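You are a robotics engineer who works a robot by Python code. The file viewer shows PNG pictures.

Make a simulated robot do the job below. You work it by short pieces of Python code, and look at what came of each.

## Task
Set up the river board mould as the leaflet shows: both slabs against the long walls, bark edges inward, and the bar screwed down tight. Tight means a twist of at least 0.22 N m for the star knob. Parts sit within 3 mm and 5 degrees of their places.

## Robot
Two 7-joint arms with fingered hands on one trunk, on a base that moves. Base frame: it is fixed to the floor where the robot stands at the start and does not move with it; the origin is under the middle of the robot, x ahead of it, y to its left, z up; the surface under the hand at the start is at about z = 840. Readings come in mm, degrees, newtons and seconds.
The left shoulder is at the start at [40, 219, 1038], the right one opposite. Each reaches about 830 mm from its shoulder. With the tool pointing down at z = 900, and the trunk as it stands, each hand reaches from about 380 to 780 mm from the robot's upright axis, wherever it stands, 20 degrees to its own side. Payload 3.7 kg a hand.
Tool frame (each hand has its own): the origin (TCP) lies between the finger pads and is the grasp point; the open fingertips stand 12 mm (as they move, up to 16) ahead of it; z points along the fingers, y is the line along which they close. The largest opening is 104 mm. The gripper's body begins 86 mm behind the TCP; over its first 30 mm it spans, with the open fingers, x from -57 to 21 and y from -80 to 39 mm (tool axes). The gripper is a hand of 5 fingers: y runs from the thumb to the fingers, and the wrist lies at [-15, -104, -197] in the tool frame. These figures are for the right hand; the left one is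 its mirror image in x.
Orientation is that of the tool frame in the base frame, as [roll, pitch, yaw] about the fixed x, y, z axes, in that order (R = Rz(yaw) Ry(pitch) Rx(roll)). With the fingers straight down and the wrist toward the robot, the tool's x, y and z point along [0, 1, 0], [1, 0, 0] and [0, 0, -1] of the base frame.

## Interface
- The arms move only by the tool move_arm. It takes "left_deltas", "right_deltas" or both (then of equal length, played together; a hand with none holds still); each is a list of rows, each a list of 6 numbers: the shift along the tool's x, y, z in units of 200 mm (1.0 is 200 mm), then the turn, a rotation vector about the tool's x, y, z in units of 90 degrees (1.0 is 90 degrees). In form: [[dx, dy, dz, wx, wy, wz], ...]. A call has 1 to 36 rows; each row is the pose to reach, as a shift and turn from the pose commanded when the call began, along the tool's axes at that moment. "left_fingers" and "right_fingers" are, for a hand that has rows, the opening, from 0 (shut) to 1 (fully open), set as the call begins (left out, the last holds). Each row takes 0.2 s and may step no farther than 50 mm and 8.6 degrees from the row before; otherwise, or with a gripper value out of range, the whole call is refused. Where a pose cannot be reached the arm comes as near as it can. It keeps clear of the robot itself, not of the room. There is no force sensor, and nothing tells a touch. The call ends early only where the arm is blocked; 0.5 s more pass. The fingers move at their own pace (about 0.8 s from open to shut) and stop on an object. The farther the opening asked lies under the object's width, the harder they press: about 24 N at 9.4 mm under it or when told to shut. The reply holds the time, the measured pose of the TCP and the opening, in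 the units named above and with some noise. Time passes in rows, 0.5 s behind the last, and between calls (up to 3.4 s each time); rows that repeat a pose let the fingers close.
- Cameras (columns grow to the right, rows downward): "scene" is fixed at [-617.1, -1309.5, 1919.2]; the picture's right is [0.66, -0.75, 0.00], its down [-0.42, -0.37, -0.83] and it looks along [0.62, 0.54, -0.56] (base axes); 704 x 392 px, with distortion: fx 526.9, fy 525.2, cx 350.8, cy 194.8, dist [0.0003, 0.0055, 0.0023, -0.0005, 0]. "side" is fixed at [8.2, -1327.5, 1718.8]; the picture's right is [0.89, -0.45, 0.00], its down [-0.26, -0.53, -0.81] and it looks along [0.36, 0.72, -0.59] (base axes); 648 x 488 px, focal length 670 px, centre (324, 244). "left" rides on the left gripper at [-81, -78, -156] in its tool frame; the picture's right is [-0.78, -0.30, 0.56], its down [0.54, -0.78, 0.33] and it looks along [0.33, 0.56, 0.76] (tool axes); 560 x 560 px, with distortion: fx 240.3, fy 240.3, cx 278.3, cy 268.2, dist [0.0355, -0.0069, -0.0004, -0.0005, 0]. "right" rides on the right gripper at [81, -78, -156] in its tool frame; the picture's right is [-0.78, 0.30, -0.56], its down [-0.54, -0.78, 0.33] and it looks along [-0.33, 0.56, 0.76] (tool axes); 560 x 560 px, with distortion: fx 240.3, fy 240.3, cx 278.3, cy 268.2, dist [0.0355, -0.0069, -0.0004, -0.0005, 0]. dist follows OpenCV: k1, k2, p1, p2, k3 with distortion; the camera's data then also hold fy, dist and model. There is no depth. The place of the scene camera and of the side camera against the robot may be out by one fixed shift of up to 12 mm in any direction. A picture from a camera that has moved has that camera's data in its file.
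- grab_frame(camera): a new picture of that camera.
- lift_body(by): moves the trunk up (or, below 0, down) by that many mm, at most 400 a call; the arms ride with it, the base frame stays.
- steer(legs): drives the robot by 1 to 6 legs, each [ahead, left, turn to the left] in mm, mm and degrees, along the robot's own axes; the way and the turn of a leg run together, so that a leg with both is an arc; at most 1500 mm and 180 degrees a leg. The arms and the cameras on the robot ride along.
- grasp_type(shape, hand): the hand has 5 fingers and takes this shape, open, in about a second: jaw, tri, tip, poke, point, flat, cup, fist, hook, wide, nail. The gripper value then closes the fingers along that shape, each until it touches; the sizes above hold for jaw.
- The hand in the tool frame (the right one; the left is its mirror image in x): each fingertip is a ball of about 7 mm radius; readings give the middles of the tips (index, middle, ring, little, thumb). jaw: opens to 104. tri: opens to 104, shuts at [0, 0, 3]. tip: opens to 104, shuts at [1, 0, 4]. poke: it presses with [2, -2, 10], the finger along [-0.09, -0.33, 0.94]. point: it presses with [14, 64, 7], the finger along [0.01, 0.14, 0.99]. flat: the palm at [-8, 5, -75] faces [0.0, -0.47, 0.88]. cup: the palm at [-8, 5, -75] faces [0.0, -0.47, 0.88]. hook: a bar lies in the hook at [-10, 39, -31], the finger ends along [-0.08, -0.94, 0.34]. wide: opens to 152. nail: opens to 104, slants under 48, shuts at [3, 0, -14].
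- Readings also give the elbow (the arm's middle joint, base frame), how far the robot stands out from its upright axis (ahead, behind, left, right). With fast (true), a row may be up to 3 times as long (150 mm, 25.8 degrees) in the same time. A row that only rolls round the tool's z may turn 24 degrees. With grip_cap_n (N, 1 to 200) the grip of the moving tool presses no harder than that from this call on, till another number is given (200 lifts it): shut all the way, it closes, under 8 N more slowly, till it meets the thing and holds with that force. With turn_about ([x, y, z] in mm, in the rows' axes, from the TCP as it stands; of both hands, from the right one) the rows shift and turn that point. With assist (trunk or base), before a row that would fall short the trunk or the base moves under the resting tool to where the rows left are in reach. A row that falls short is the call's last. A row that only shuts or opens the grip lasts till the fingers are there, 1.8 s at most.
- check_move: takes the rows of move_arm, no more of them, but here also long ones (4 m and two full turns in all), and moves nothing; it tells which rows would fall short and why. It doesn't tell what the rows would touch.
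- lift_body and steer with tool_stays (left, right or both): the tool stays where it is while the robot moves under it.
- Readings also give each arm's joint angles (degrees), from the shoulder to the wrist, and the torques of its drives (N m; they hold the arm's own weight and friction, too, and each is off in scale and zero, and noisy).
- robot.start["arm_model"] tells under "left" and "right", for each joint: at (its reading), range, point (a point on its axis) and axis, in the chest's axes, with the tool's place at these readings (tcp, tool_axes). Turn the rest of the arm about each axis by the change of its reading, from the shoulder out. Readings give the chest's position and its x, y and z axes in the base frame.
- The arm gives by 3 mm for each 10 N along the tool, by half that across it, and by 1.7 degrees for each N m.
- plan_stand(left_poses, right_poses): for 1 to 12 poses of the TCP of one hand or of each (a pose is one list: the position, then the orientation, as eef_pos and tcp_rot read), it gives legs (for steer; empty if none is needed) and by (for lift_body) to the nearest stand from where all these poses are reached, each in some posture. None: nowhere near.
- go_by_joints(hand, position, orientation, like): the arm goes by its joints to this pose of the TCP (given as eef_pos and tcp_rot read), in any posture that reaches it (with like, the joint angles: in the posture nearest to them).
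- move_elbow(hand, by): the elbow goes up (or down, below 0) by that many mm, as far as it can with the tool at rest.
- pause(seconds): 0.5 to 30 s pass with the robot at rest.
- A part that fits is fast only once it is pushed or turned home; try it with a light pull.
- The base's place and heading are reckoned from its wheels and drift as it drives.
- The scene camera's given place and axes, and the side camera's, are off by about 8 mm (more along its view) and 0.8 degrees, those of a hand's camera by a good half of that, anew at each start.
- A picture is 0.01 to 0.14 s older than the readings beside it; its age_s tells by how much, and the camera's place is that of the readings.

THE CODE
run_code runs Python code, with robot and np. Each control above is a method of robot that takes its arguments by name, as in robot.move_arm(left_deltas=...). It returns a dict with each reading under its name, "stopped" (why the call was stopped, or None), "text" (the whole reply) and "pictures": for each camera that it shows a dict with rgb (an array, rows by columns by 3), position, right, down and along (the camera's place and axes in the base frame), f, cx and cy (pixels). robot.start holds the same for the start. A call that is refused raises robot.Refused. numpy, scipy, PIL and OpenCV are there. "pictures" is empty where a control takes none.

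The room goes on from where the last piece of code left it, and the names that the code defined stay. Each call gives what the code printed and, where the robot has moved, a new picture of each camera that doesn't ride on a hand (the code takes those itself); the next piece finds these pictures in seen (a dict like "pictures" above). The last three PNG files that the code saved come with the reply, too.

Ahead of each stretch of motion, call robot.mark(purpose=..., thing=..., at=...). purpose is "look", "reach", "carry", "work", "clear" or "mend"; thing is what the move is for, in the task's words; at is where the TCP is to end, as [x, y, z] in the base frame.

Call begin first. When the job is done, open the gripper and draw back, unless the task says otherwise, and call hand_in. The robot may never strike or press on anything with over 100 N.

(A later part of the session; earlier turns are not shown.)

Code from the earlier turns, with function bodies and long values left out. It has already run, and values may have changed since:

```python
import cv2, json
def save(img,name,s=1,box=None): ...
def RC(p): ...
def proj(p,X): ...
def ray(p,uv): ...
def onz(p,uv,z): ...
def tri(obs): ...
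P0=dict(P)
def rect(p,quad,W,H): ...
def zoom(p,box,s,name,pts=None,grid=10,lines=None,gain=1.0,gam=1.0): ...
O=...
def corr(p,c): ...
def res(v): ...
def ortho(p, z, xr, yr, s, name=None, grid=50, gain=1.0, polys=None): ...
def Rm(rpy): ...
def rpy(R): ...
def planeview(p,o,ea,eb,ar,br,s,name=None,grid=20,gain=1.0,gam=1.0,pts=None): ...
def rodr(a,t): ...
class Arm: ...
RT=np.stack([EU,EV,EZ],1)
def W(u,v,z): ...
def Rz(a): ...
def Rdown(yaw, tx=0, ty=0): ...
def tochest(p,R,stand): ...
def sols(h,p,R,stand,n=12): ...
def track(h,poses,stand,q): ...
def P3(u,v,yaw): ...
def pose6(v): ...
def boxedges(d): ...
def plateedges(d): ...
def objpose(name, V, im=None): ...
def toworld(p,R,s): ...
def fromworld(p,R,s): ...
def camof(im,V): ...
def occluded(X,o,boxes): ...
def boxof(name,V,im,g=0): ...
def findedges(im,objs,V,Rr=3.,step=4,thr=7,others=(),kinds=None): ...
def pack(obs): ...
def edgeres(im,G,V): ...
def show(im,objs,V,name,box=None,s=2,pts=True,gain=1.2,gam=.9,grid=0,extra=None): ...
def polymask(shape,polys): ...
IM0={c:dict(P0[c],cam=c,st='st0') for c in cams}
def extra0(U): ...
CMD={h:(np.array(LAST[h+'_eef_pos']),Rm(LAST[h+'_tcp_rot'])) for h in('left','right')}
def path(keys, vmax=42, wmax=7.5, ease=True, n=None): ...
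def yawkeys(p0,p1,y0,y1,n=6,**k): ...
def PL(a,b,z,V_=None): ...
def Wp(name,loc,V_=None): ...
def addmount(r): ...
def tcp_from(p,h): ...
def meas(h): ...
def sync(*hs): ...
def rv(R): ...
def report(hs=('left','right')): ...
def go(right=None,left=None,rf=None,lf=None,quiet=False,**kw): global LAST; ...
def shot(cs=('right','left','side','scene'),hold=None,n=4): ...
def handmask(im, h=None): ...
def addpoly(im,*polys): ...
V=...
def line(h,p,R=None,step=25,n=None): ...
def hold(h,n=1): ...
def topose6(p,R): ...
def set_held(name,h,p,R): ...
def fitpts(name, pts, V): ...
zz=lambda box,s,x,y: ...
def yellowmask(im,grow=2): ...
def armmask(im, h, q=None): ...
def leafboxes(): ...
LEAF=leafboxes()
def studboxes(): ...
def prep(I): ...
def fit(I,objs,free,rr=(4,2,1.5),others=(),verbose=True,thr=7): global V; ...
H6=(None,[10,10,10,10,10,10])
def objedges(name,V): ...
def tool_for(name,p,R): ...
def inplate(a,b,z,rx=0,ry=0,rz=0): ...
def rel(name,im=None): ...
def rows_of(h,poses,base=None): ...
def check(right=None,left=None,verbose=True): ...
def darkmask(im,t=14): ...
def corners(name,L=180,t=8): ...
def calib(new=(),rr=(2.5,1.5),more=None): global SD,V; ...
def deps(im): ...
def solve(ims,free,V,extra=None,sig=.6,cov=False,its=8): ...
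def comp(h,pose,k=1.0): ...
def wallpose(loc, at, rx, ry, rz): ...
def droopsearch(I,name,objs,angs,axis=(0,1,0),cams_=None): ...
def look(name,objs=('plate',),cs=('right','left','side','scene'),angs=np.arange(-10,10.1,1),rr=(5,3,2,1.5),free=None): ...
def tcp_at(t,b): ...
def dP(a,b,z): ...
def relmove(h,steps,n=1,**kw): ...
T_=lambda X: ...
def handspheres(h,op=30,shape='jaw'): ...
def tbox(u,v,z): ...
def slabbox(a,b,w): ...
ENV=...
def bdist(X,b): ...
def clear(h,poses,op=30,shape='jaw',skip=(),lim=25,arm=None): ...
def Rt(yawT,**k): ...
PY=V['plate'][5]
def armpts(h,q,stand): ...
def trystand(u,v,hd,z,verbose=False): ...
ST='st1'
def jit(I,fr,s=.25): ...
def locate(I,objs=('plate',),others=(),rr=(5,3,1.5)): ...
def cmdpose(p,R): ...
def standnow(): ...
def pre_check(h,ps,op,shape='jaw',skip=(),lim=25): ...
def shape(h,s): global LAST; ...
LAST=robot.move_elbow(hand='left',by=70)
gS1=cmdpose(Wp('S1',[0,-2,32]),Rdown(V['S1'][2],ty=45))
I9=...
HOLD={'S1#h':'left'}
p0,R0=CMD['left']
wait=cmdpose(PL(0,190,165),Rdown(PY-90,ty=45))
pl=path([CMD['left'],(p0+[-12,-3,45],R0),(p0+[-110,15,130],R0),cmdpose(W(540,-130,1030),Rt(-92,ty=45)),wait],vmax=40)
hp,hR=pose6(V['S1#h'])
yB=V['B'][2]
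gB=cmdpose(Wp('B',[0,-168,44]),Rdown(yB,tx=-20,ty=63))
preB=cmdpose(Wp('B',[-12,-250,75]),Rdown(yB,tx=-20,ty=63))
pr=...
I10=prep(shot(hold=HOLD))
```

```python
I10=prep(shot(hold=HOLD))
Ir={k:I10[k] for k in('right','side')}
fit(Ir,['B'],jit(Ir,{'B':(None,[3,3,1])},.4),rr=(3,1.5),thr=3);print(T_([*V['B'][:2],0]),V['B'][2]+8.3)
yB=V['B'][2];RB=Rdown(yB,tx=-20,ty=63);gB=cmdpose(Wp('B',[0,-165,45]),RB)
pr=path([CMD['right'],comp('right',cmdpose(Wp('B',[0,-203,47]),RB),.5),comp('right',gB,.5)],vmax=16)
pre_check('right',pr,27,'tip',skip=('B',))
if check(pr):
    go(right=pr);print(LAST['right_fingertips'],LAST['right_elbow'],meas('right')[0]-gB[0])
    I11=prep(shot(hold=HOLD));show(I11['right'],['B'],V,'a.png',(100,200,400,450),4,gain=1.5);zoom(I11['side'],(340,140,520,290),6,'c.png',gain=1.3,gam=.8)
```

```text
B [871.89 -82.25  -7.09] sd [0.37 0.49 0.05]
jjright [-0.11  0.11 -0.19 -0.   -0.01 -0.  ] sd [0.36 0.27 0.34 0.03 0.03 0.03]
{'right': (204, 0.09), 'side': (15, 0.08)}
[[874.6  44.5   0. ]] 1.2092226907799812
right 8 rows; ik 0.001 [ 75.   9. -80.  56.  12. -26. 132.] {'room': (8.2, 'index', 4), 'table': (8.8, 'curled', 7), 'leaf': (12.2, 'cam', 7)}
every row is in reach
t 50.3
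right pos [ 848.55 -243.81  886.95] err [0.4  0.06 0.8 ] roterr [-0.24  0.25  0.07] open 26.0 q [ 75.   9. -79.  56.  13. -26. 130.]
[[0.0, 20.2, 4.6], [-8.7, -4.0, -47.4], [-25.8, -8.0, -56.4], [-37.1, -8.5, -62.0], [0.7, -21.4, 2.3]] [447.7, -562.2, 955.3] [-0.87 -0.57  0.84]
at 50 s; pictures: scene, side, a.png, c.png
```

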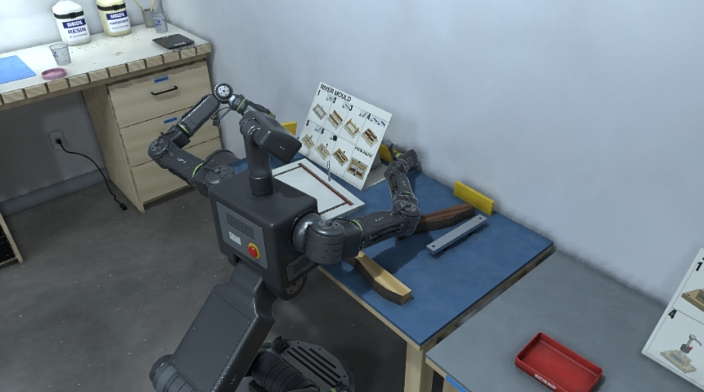

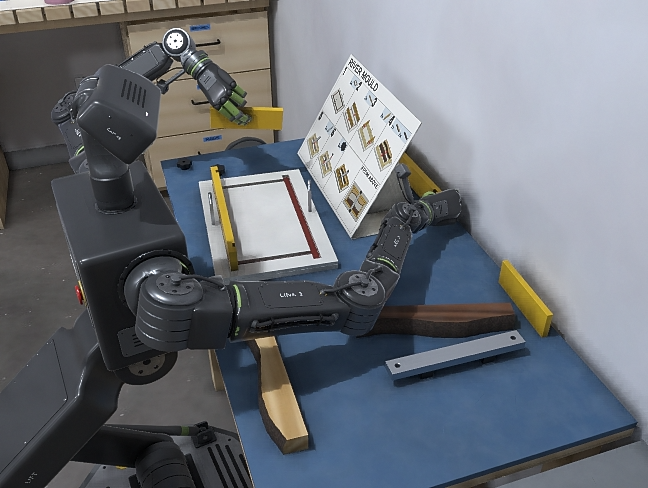

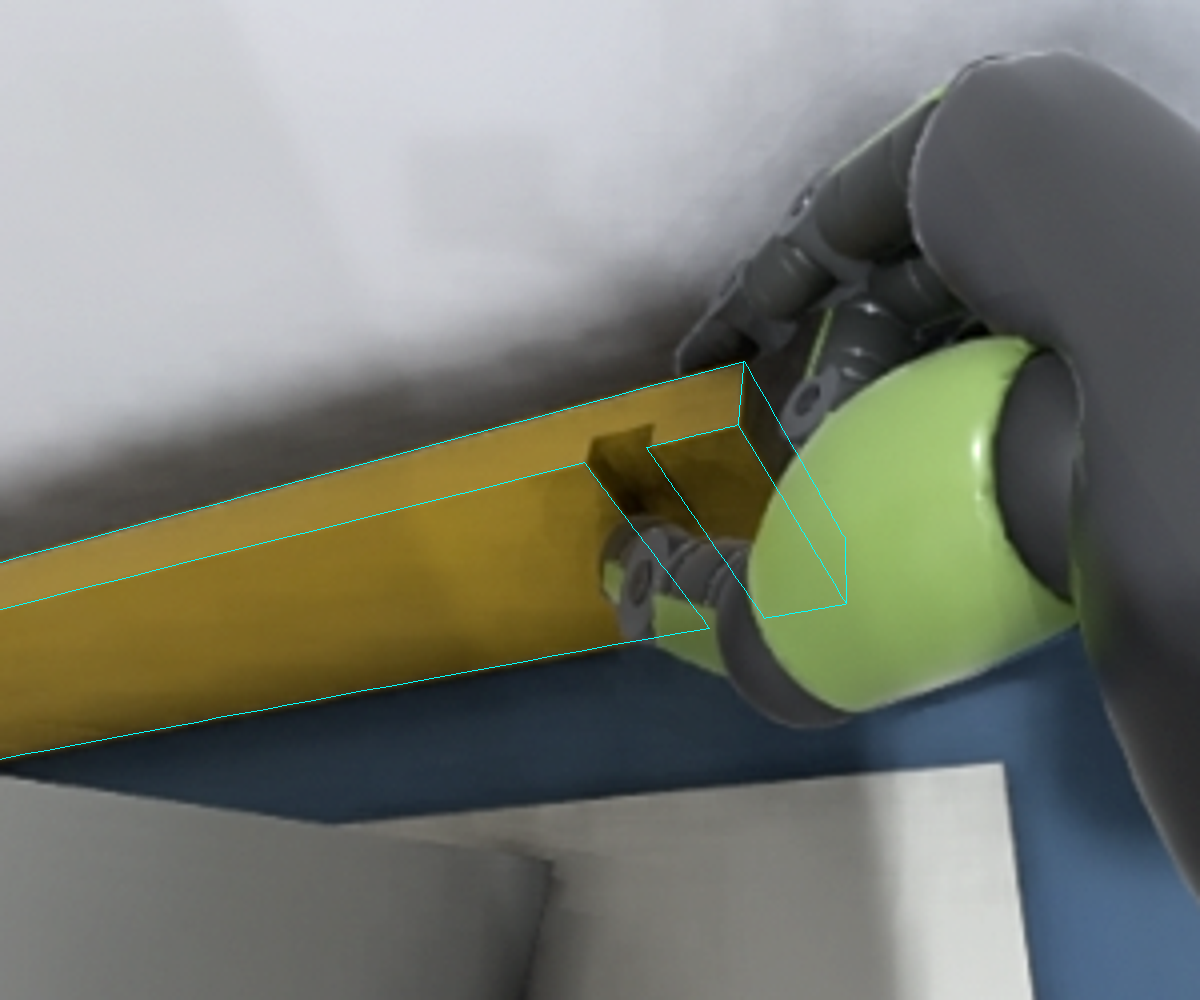

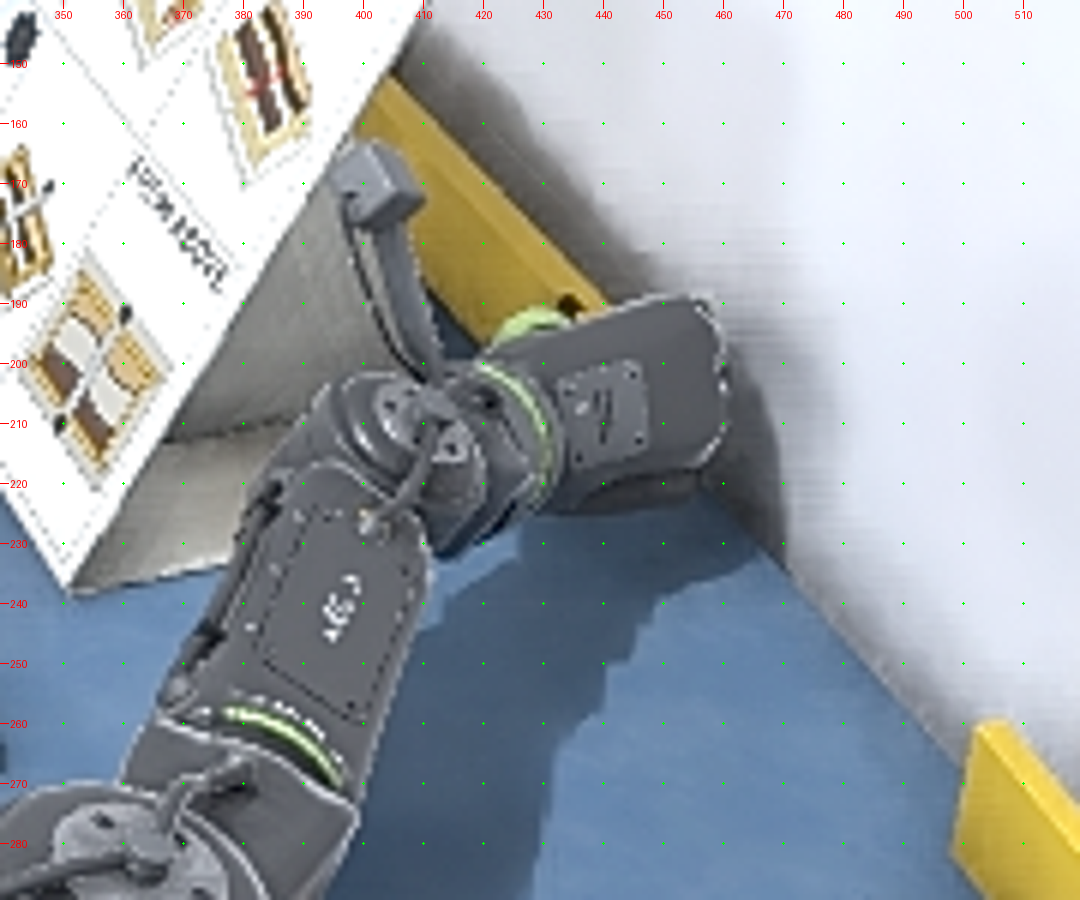

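```python
def lookS1(angs=np.arange(-15,15.1,1)):
    I=prep(shot(('left','side'),hold=HOLD));print('d',droopsearch(I,'S1#h',[],angs))
    fit(I,['S1#h'],{'S1#h':H6},rr=(8,5,3,1.5),thr=5);return I
print(V['S1#h']);I=lookS1();show(I['left'],['S1#h','plate','A#p'],V,'b.png',(200,0,560,400),3)
print(LAST['left_fingertips'],LAST['left_opening'])
go(right=hold('right',2),rf=0,grip_cap_n=12);print(LAST['right_fingertips'],LAST['left_fingertips'])
I=lookS1()
I11=prep(shot(hold=HOLD));show(I11['right'],['B'],V,'a.png',(0,200,400,450),3,gain=1.5)
```

```text
[-20.02   0.61  24.17 135.12   0.26  90.23]
d -4.0
S1#h [-21.95  -3.34  16.37 127.84  -6.03  99.93] sd [0.38 0.42 0.57 0.25 0.37 0.53]
{'left': (25, 0.59), 'side': (33, 0.2)}
[[-9.2, 5.1, 2.9], [5.9, 9.5, 3.4], [24.8, -4.5, -65.8], [36.3, -4.4, -70.9], [3.1, -13.0, 2.2]] 3.6
t 52.0
right pos [ 848.75 -244.24  886.96] err [ 0.6  -0.36  0.81] roterr [-0.2   0.26 -0.05] open 12.5 q [ 74.   9. -79.  56.  12. -26. 130.]
[[0.7, 12.7, 4.2], [-9.0, -2.2, -53.9], [-25.2, -6.8, -61.7], [-36.1, -7.8, -67.9], [-0.1, -11.2, 1.7]] [[-6.7, 8.2, 4.3], [11.4, 6.2, 3.6], [24.8, -4.5, -65.8], [36.3, -4.4, -70.9], [0.5, -14.4, 2.6]]
d 5.0
S1#h [-18.81  -2.98  25.02 135.09  -0.39  85.37] sd [0.2  0.26 0.44 0.22 0.24 0.34]
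{'left': (75, 0.1), 'side': (19, 0.13)}
at 52 s; pictures: scene, side, b.png, a.png
```

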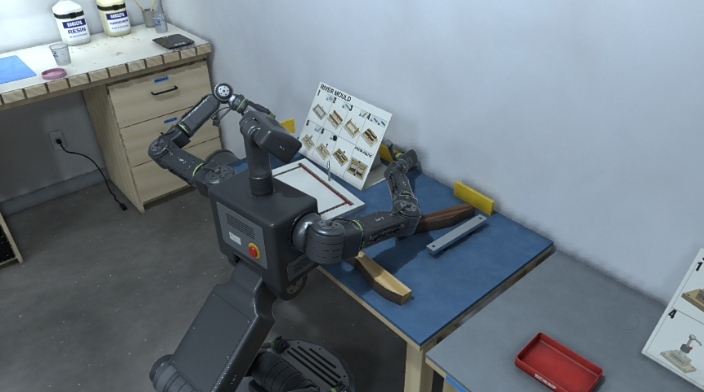

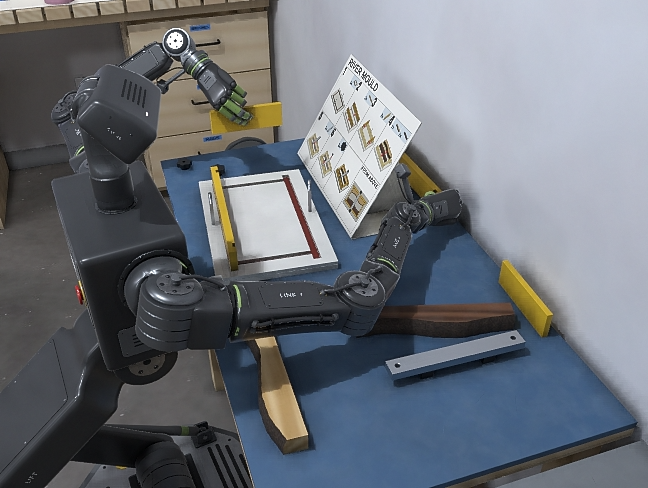

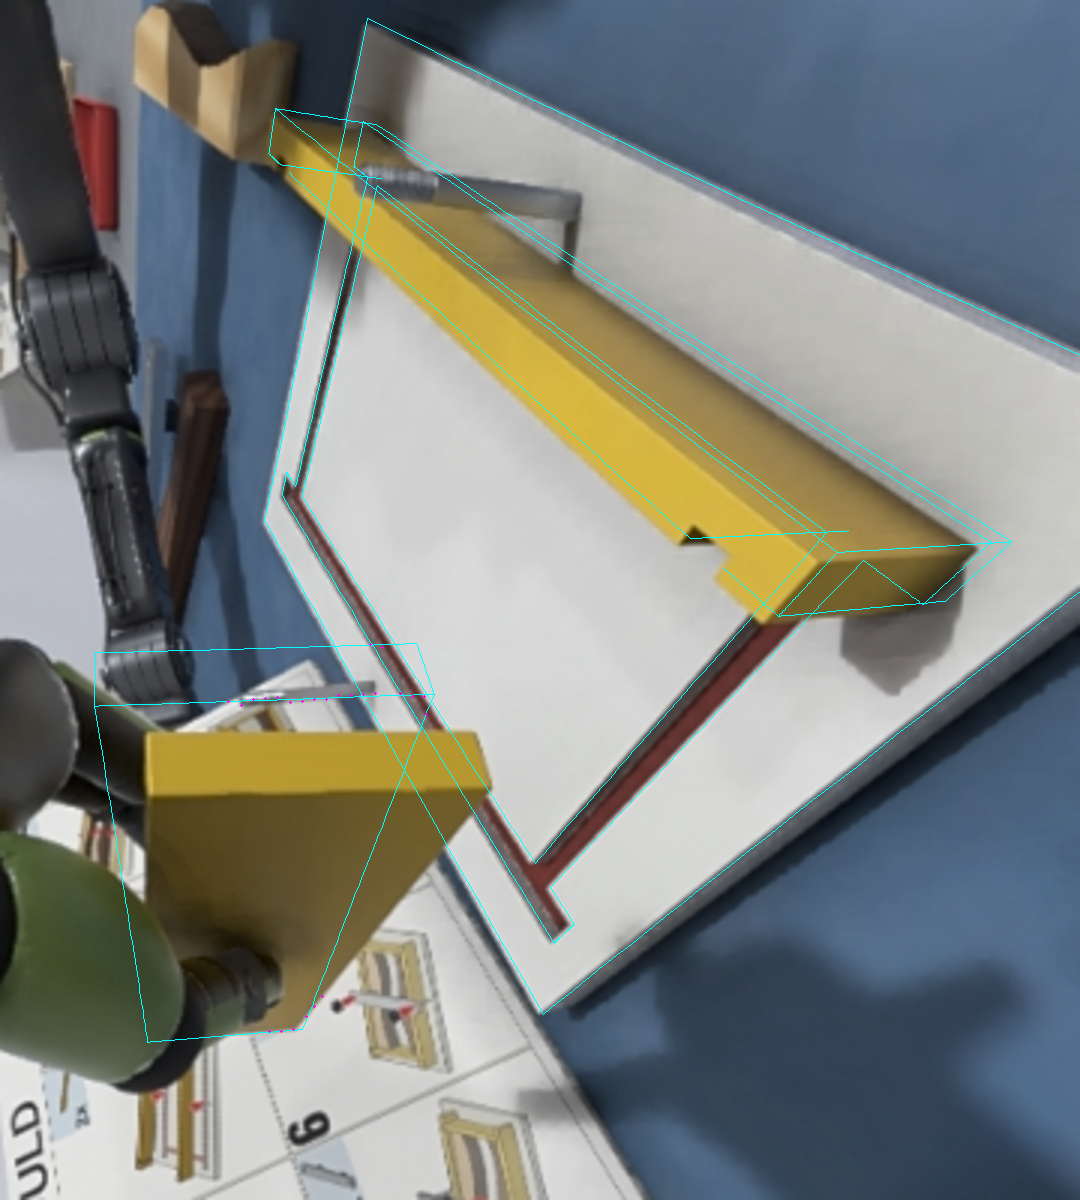

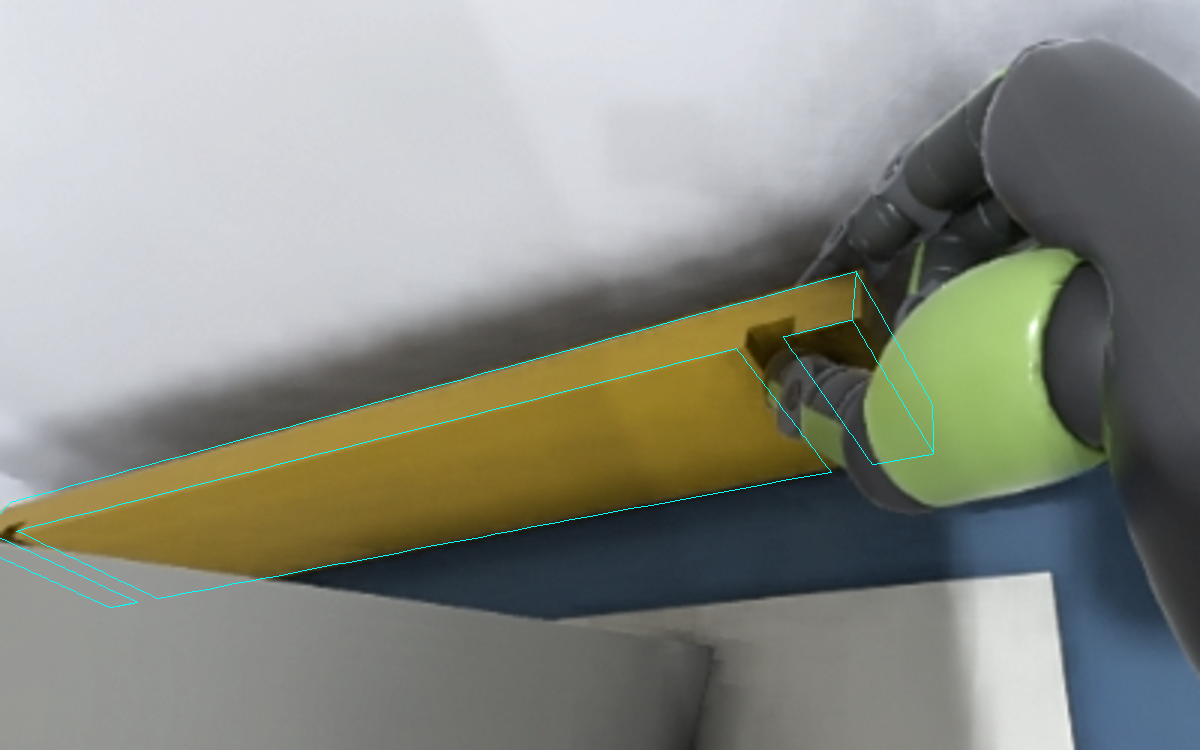

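```python
z0=CMD['right'][0][2]
def dragpose(u,v,yaw,a,th):
    p,R=cmdpose(W(u,v,0),Rt(yaw,tx=-th,ty=90-a));return np.array([p[0],p[1],z0]),R
print(T_(toworld(*CMD['right'],V[ST])[0]))
pr=path([CMD['right'],dragpose(874,-170,.5,29,20),dragpose(856,-275,-2,37,18),dragpose(832,-385,-5,45,15)],vmax=24)
pre_check('right',pr,14,'tip',skip=('B',))
if check(pr):
    robot.mark(purpose='work',thing='second long wall',at=list(pr[-1][0]))
    go(right=pr,left=hold('left',1),grip_cap_n=12);print(LAST['right_fingertips'],LAST['left_fingertips'],LAST['right_elbow'])
    I12=prep(shot(hold=HOLD));save(I12['right'],'a.png',2);save(I12['left'],'b.png',2)
```

```text
[[ 876.9 -121.3  886.1]]
right 13 rows; ik 0.0 [ 88.  51. -95.  92.  39. -31. 109.] {'room': (11.4, 'index', 0), 'table': (9.4, 'curled', 0), 'leaf': (24.0, 'cam', 0), 'S2': (12.2, 'curled', 9)}
every row is in reach
t 55.0
right pos [ 766.27 -499.83  884.79] err [ 0.16 -1.34 -1.36] roterr [ 0.28  0.13 -0.25] open 11.7 q [ 88.  51. -95.  92.  39. -31. 109.]
left pos [ 499.96   73.6  1027.26] err [ 1.07 -2.79 -0.23] roterr [0.01 0.18 0.08] open 6.1 q [ 104.   94.  -76.  101.  136.  -79. -104.]
[[0.3, 12.1, 3.0], [-7.9, -2.0, -57.8], [-25.1, -5.4, -65.3], [-36.7, -5.3, -70.7], [1.8, -11.2, 3.2]] [[-6.7, 8.2, 4.3], [7.6, 6.8, 3.9], [24.8, -4.5, -65.8], [36.3, -4.4, -70.9], [0.5, -14.4, 2.6]] [357.7, -766.1, 1027.1]
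at 55 s; pictures: scene, side, a.png, b.png
```

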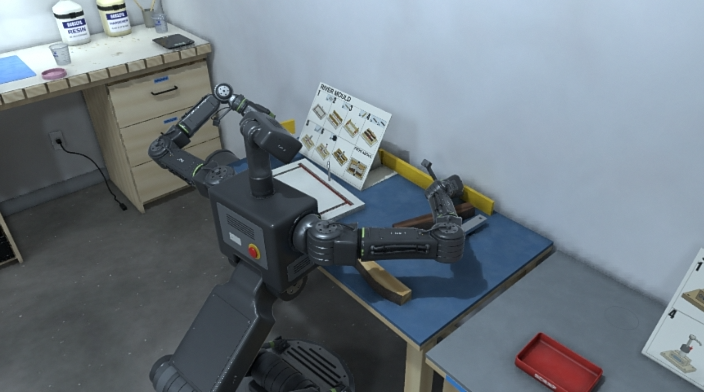

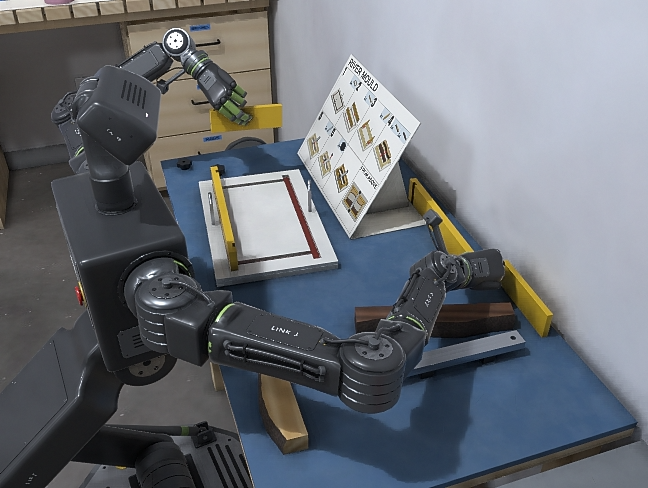

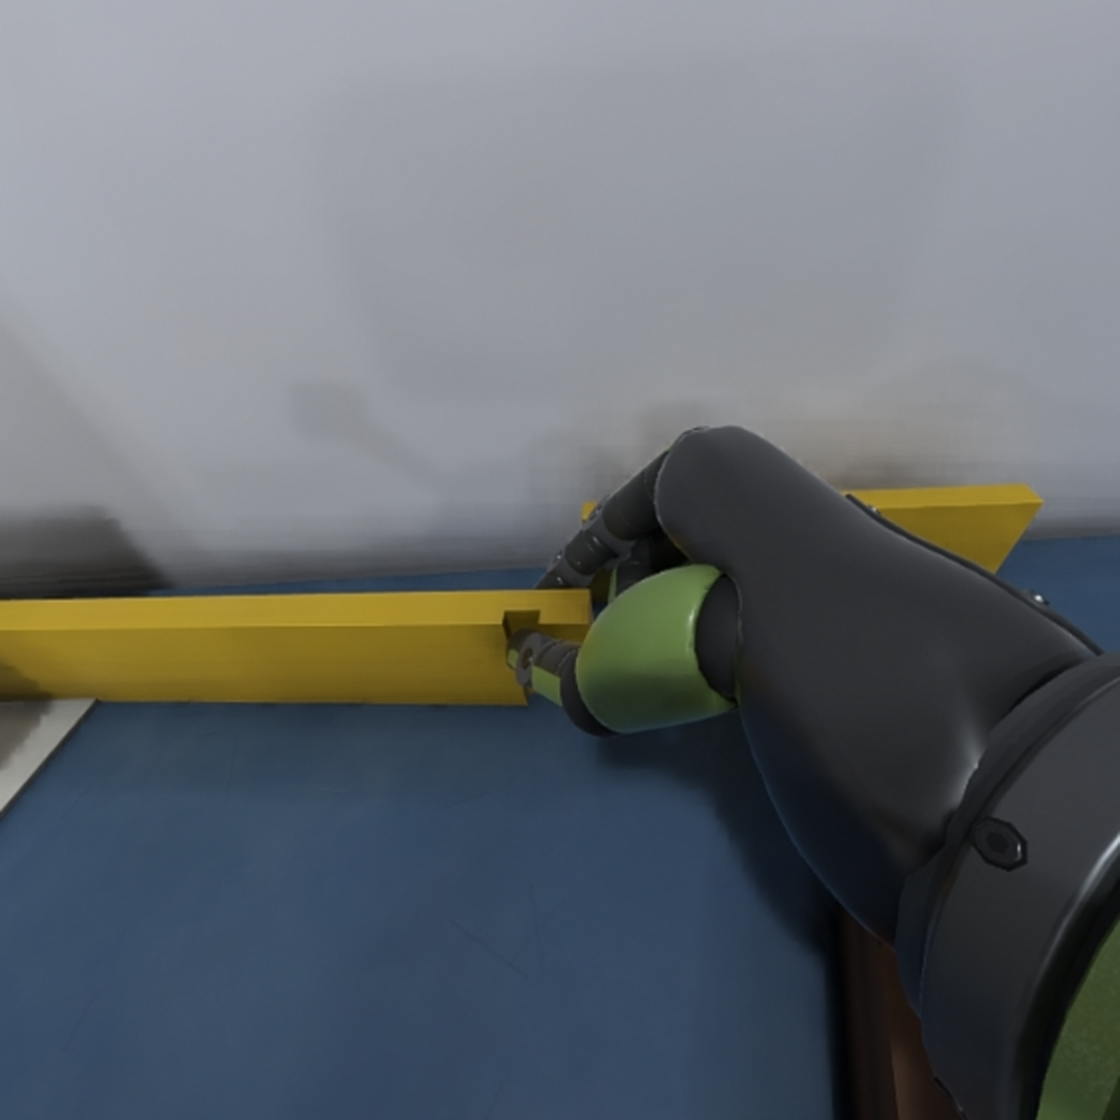

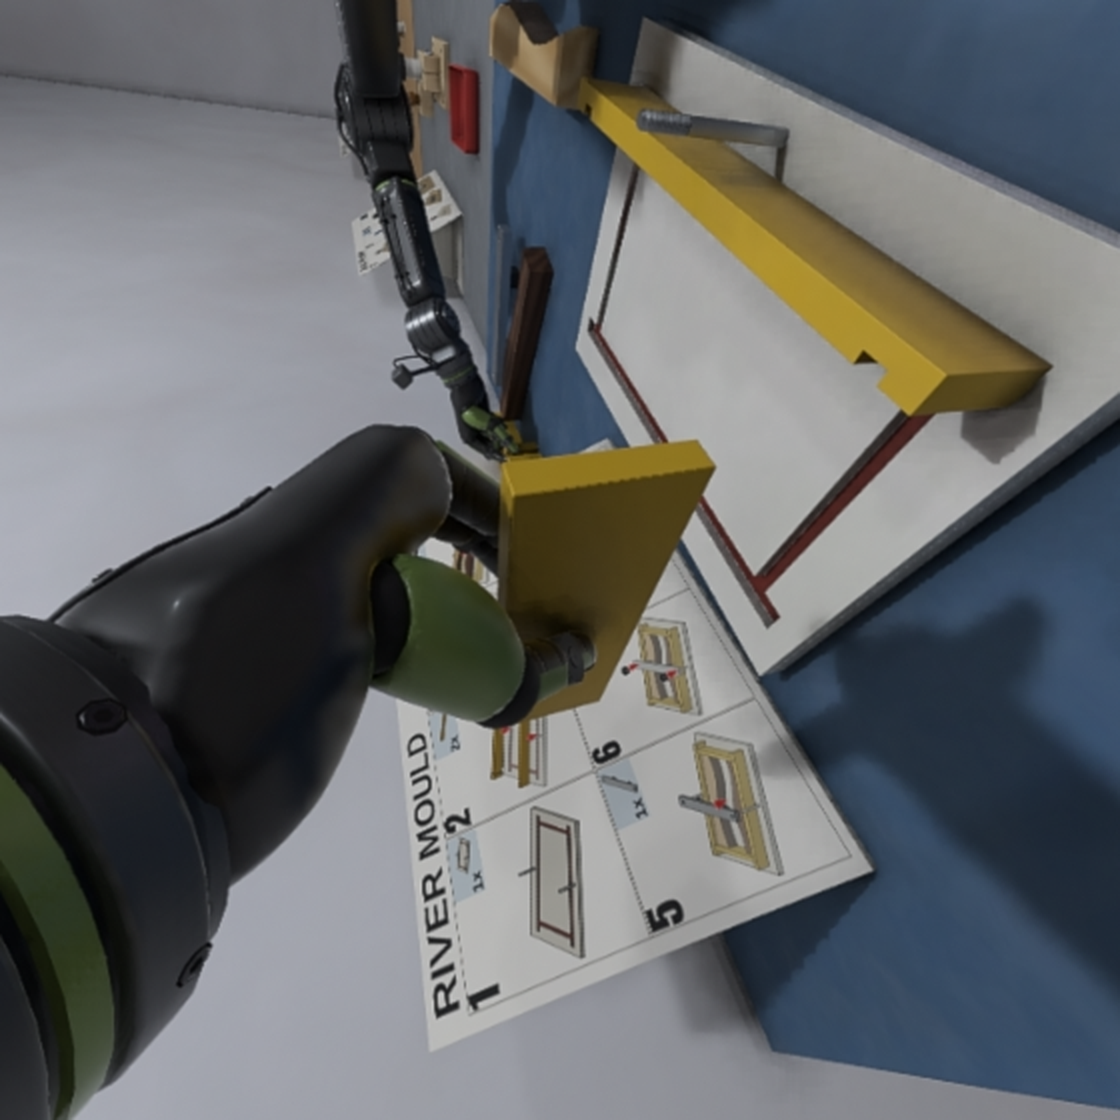

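```python
V['B#2']=P3(848,-218,-5)
Ir={k:I12[k] for k in('right','side','scene')}
fit(Ir,['B#2'],jit(Ir,{'B#2':(None,[10,10,3])},.3),rr=(10,6,3,1.5),thr=3);print(T_([*V['B#2'][:2],0]),V['B#2'][2]+8.3)
show(I12['right'],['B#2'],V,'a.png',(0,230,400,400),3,gain=1.4);show(I12['side'],['B#2'],V,'b.png',(380,150,520,300),6)
ENV['B']=boxof('B#2',V,None)
yB=V['B#2'][2];gB2=cmdpose(Wp('B#2',[0,-19,37]),Rdown(yB,ty=30))
for op in(26,30,36): print(op,clear('right',[gB2],op,skip=('B',),lim=40))
```

```text
B#2 [ 801.22 -344.38  -13.19] sd [0.55 1.78 0.07]
jjright [-0.01  0.09 -0.07 -0.01 -0.   -0.  ] sd [0.3  0.22 0.28 0.03 0.03 0.03]
{'right': (94, 0.83), 'side': (32, 0.52), 'scene': (12, 0.89)}
[[ 842.5 -225.1    0. ]] -4.888973016448093
26 {'room': (20.6, 'middle', 0), 'table': (15.1, 'ring', 0)}
30 {'room': (19.8, 'middle', 0), 'table': (15.1, 'ring', 0)}
36 {'room': (18.7, 'middle', 0), 'table': (15.1, 'ring', 0)}
at 55 s; pictures: a.png, b.png
```

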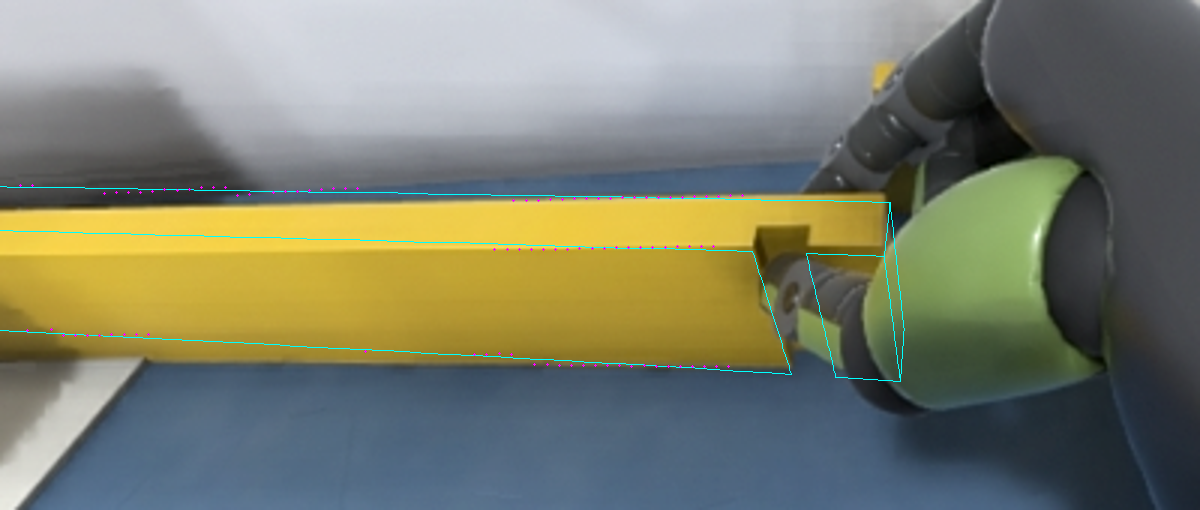

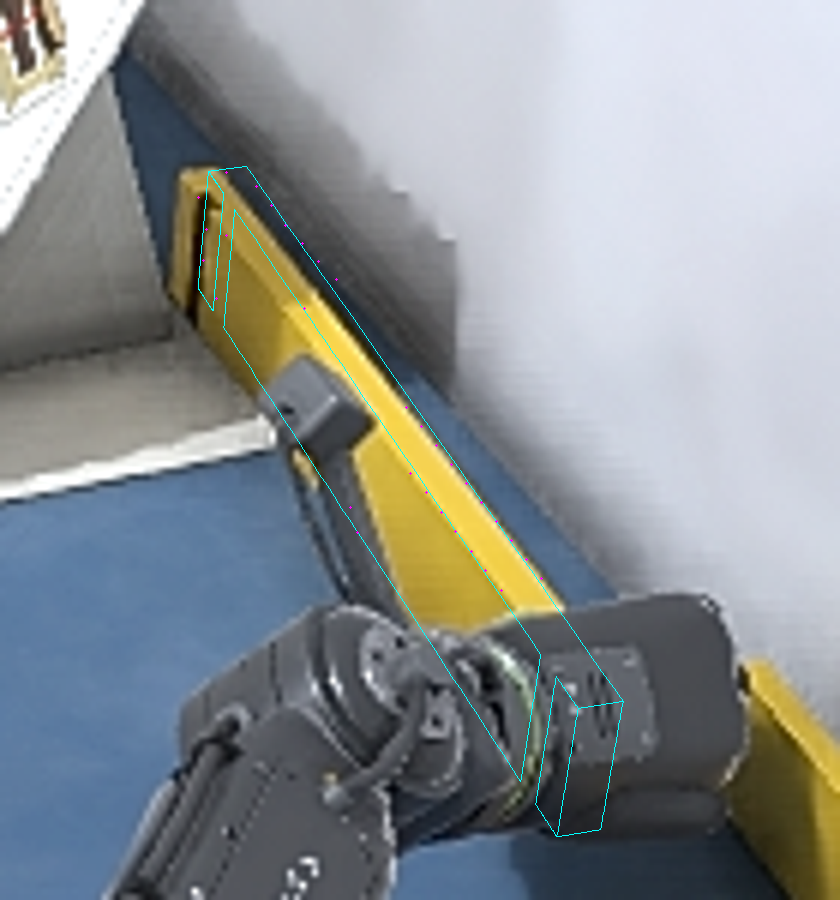

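```python
V['B#2']=P3(839,-222,-1.5)
p,R=objpose('B#2',V);set_held('B#h','right',p,R);HOLD={'S1#h':'left','B#h':'right'}
I12=prep(shot(hold=HOLD));Ir={k:I12[k] for k in('right','side','scene')}
print(fitpts('B#h',[(I12['right'],[8,-180,55],(295,294.5)),(I12['right'],[-8,-180,55],(294,312)),(I12['right'],[-8,-150,55],(251,312)),(I12['right'],[-8,-150,0],(263.5,352)),(I12['side'],[-8,180,55],zz((380,150),6,179,174)),(I12['side'],[8,180,55],zz((380,150),6,214,168))],V))
fit(Ir,['B#h'],jit(Ir,{'B#h':H6},.3),rr=(4,3,1.5),thr=3)
p,R=objpose('B#h',V,I12['right']);print(T_(p),rpy(RT.T@R));print(T_([p+R@[x,y,0] for x in(-8,8) for y in(-180,180)]))
show(I12['right'],['B#h'],V,'a.png',(0,230,400,400),3,gain=1.4);show(I12['side'],['B#h'],V,'b.png',(380,150,520,300),6)
print(T_(onz(camof(I12['right'],V),[(48.5,349.3),(0,350.5),(0,405)],844)))
```

```text
[-0.17 -0.2  -0.07  0.03  0.13  0.12  0.15  0.08 -0.16 -0.05  0.2  -0.07]
B#h [ 83.55 -45.97 139.93 135.37 -16.86  87.56] sd [1.04 0.32 1.54 0.29 0.19 0.19]
jjright [-0.   -0.69  0.15  0.03  0.    0.02] sd [0.3  0.21 0.3  0.03 0.03 0.03]
{'right': (187, 0.09), 'side': (40, 0.26), 'scene': (12, 0.18)}
[[ 839.  -223.   840.6]] [-0.05 -0.15 -2.27]
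[[ 823.8 -402.5  840.7]
 [ 838.1  -42.8  840.4]
 [ 839.8 -403.1  840.8]
 [ 854.1  -43.4  840.5]]
[[ 832.  -167.2  844. ]
 [ 832.5 -115.7  844. ]
 [ 784.1 -166.   844. ]]
at 55 s; pictures: a.png, b.png
```

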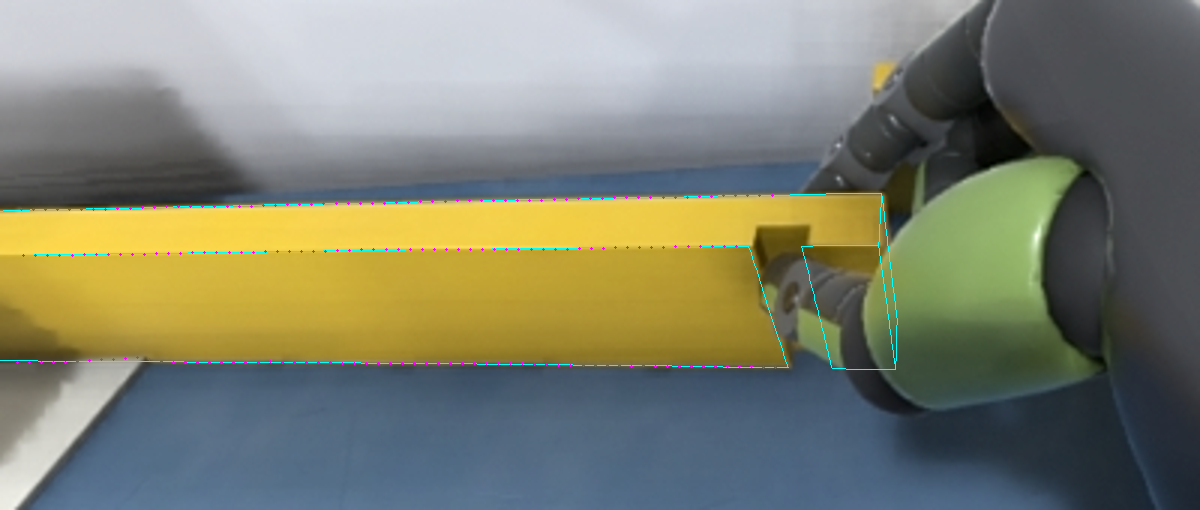

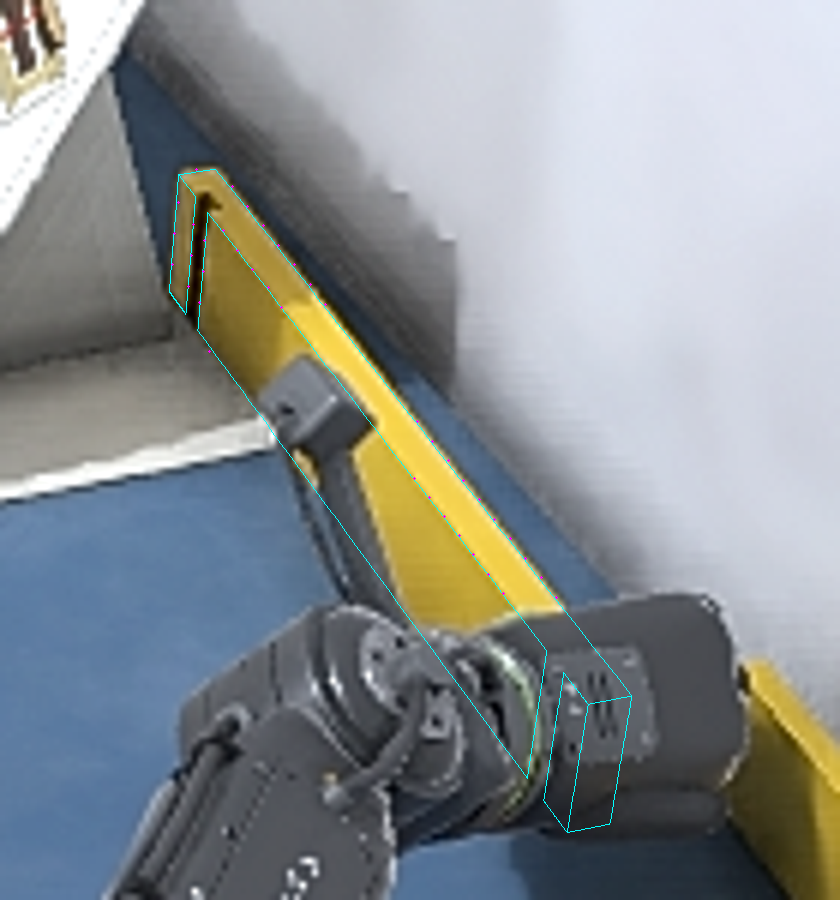

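```python
V['B#2']=np.array([p[0],p[1],rpy(R)[2]]);ENV['B']=boxof('B#2',V,None);HOLD={'S1#h':'left'}
def corner_track(c,uv,I):
    a=cv2.cvtColor(P0[c]['rgb'],cv2.COLOR_RGB2GRAY);b=cv2.cvtColor(I[c]['rgb'],cv2.COLOR_RGB2GRAY)
    q,st_,e=cv2.calcOpticalFlowPyrLK(a,b,np.float32([[uv]]),None,winSize=(13,13),maxLevel=1);return q[0,0]
LF={}
for k in['lfTR','lfTL','lfBR','lfBL']:
    X0_=tri([(camof(IM0[c],V),uv) for c,uv in O[k].items()])[0];u1=corner_track('side',O[k]['side'],I12)
    X1=X0_+onz(camof(I12['side'],V),[u1],X0_[2])[0]-onz(camof(I12['side'],V),[O[k]['side']],X0_[2])[0];LF[k]=X1;print(k,T_(X0_),T_(X1))
sh=np.mean([LF['lfTR'],LF['lfBR']],0)-(LEAF[0][0]+LEAF[0][1]@[0,0,150.5]);sh[2]=0;print(T_(sh))
LEAF=[(LEAF[0][0]+sh,)+LEAF[0][1:]];ENV['leaf']=(ENV['leaf'][0]+sh,)+ENV['leaf'][1:];ENV['lbase']=tbox((641,833),(-168,252),(841,844));ENV['strut']=tbox((696,825),(-83,168),(841,930))
yB=V['B#2'][2];RB2=Rdown(yB,ty=30);gB2=cmdpose(Wp('B#2',[0,-19,37]),RB2);preB2=cmdpose(Wp('B#2',[-12,-45,90]),RB2)
p0,R0=CMD['right']
pr=[(p0,R0)]+path([CMD['right'],(p0+[-2,-8,30],R0),preB2],vmax=34)
pre_check('right',pr+[gB2],34,'tip');print(clear('right',[preB2],104,lim=40))
if check(pr+[gB2]):
    robot.mark(purpose='reach',thing='second long wall',at=list(gB2[0]))
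    go(right=pr,rf=34)
    I13=prep(shot(hold=HOLD));show(I13['right'],['B#2'],V,'a.png',gain=1.3)
```

```text
lfTR [[ 794.7 -161.7 1104.8]] [[ 792.3 -162.3 1104.8]]
lfTL [[ 795.4  258.7 1104.2]] [[ 795.1  257.7 1104.2]]
lfBR [[ 645.4 -161.9  843.8]] [[ 643.1 -160.6  843.8]]
lfBL [[642.3 257.5 847. ]] [[642.  257.8 847. ]]
[[-3.2  1.   0. ]]
right 9 rows; ik 0.0 [  98.   22. -104.   66.   79.  -40.   75.] {'B': (-15.3, 'curled', 8), 'S2': (16.4, 'index', 0)}
{'room': (19.9, 'middle', 0), 'B': (36.1, 'ring', 0)}
every row is in reach
t 57.8
right pos [ 776.13 -380.81  929.59] err [-0.    0.37 -1.52] roterr [-0.23  0.16  0.08] open 36.3 q [ 103.   27. -102.   72.   82.  -46.   73.]
at 58 s; pictures: scene, side, a.png
```

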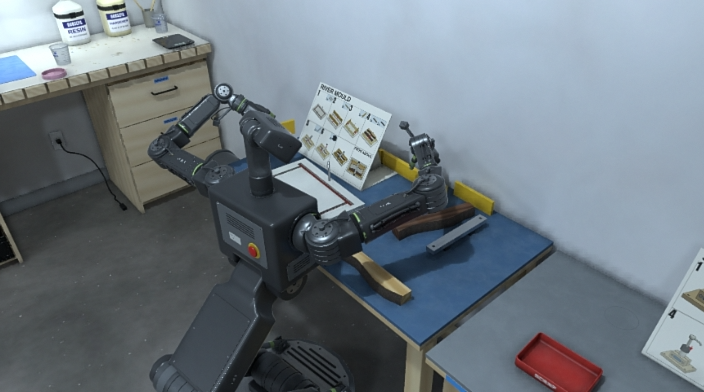

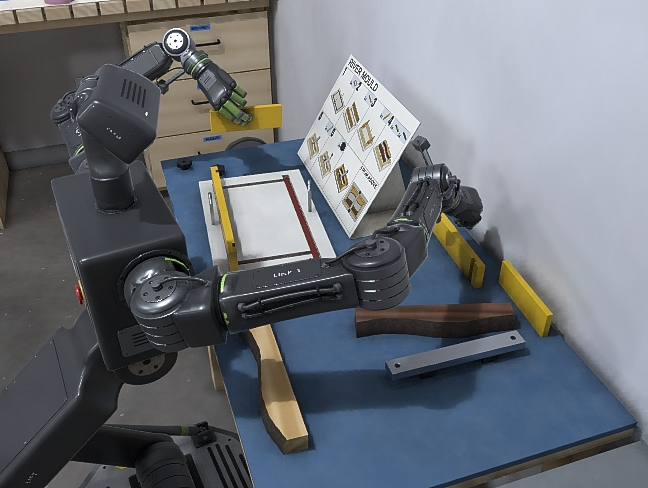

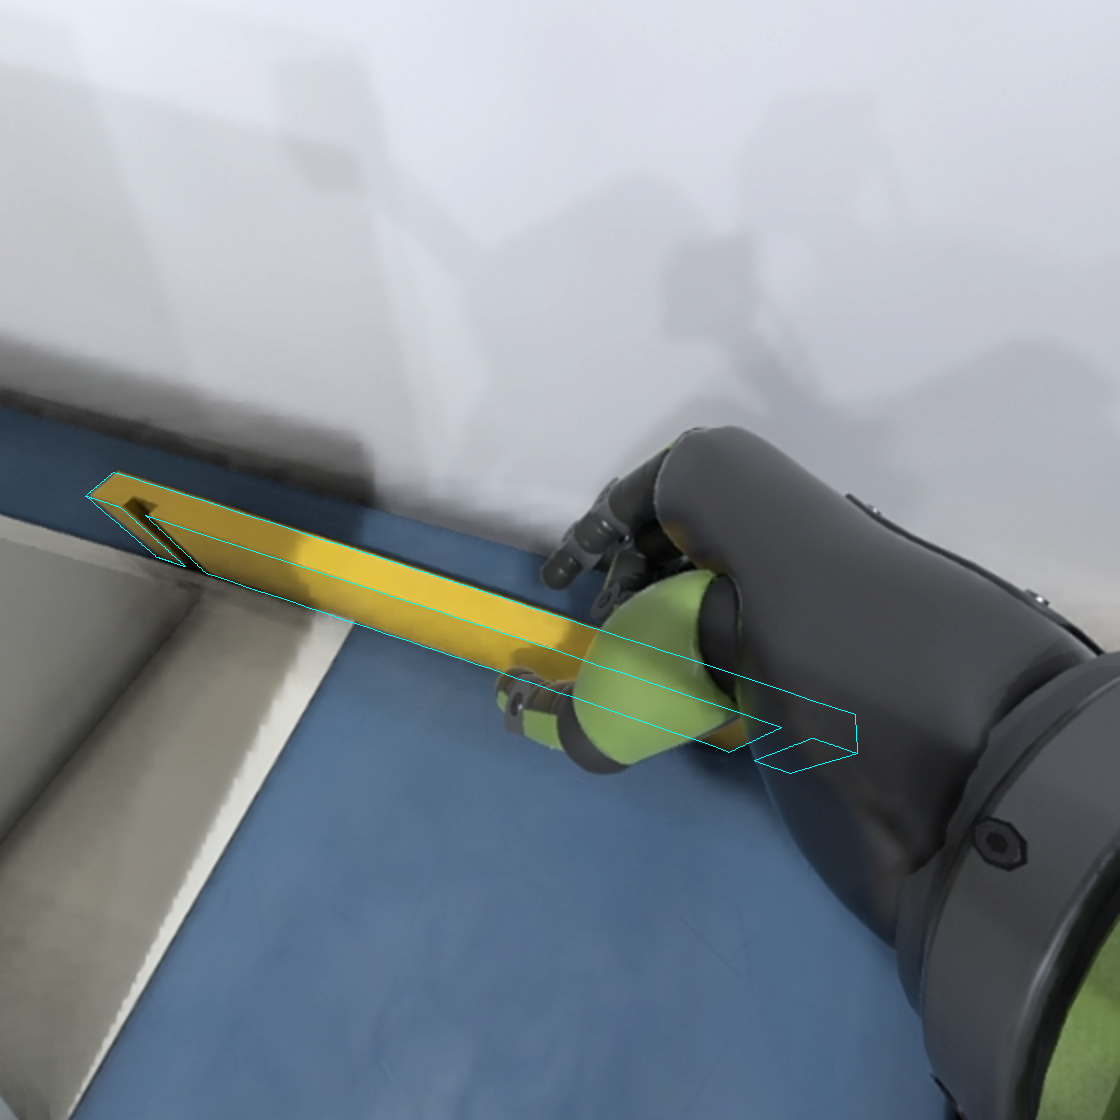

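```python
Ir={k:I13[k] for k in('right','side','scene')}
fit(Ir,['B#2'],jit(Ir,{'B#2':(None,[5,5,2])},.3),rr=(3,1.5),thr=3);print(T_([*V['B#2'][:2],0]),V['B#2'][2]+8.3)
yB=V['B#2'][2];RB2=Rdown(yB,ty=30);gB2=cmdpose(Wp('B#2',[0.5,-19,37]),RB2)
shape('right','jaw')
pr=[CMD['right']]+path([CMD['right'],comp('right',cmdpose(Wp('B#2',[0,-30,76]),RB2),.5),comp('right',gB2,.5)],vmax=18)
pre_check('right',pr,38,'jaw')
if check(pr):
    go(right=pr,rf=38,grip_cap_n=200);print(meas('right')[0]-gB2[0])
    go(right=hold('right',2),rf=0);print(LAST['right_fingertips'])
    set_held('B#h','right',*objpose('B#2',V));HOLD={'S1#h':'left','B#h':'right'}
    I13=prep(shot(hold=HOLD));Ir={k:I13[k] for k in('right','side','scene')}
    fit(Ir,['B#h'],jit(Ir,{'B#h':H6},.3),rr=(6,3,1.5),thr=3);show(I13['right'],['B#h'],V,'a.png',gain=1.3)
```

```text
B#2 [ 798.38 -342.18  -10.76] sd [0.24 0.38 0.05]
jjright [-0.12 -0.06 -0.22 -0.   -0.01  0.  ] sd [0.27 0.21 0.25 0.03 0.03 0.03]
{'right': (182, 0.08), 'side': (56, 0.13), 'scene': (8, 0.4)}
[[ 839.4 -223.3    0. ]] -2.460651620611154
[[5.6, 55.3, 3.9], [-11.1, 55.2, 5.0], [-27.8, 50.4, 2.8], [-43.8, 47.6, -15.3], [0.5, -58.1, 1.8]] 58.7
right 6 rows; ik 0.001 [  98.   22. -104.   66.   79.  -40.   75.] {'B': (8.5, 'thumb', 3), 'room': (18.9, 'middle', 4), 'table': (15.8, 'ring', 5)}
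every row is in reach
t 61.3
right pos [ 793.94 -358.54  876.72] err [ 0.57  0.12 -2.17] roterr [-0.01 -0.02  0.  ] open 38.8 q [  97.   22. -103.   66.   78.  -41.   75.]
[ 0.49 -0.24 -1.39]
t 63.2
right pos [ 794.31 -358.38  878.53] err [ 0.94  0.29 -0.36] roterr [-0.18 -0.01  0.01] open 12.6 q [  97.   22. -103.   66.   78.  -41.   75.]
[[5.0, 10.3, 3.5], [-10.8, 12.4, 2.8], [-28.2, 12.6, -0.1], [-42.9, 8.4, -11.4], [-0.4, -16.9, 3.1]]
B#h [ -2.01  -4.28  42.43 149.73   0.3   90.79] sd [0.43 0.38 0.86 0.13 0.11 0.07]
jjright [-0.05  0.02 -0.01 -0.   -0.   -0.  ] sd [0.28 0.24 0.3  0.03 0.03 0.03]
{'right': (215, 0.07), 'side': (37, 0.1), 'scene': (9, 0.27)}
at 63 s; pictures: scene, side, a.png
```

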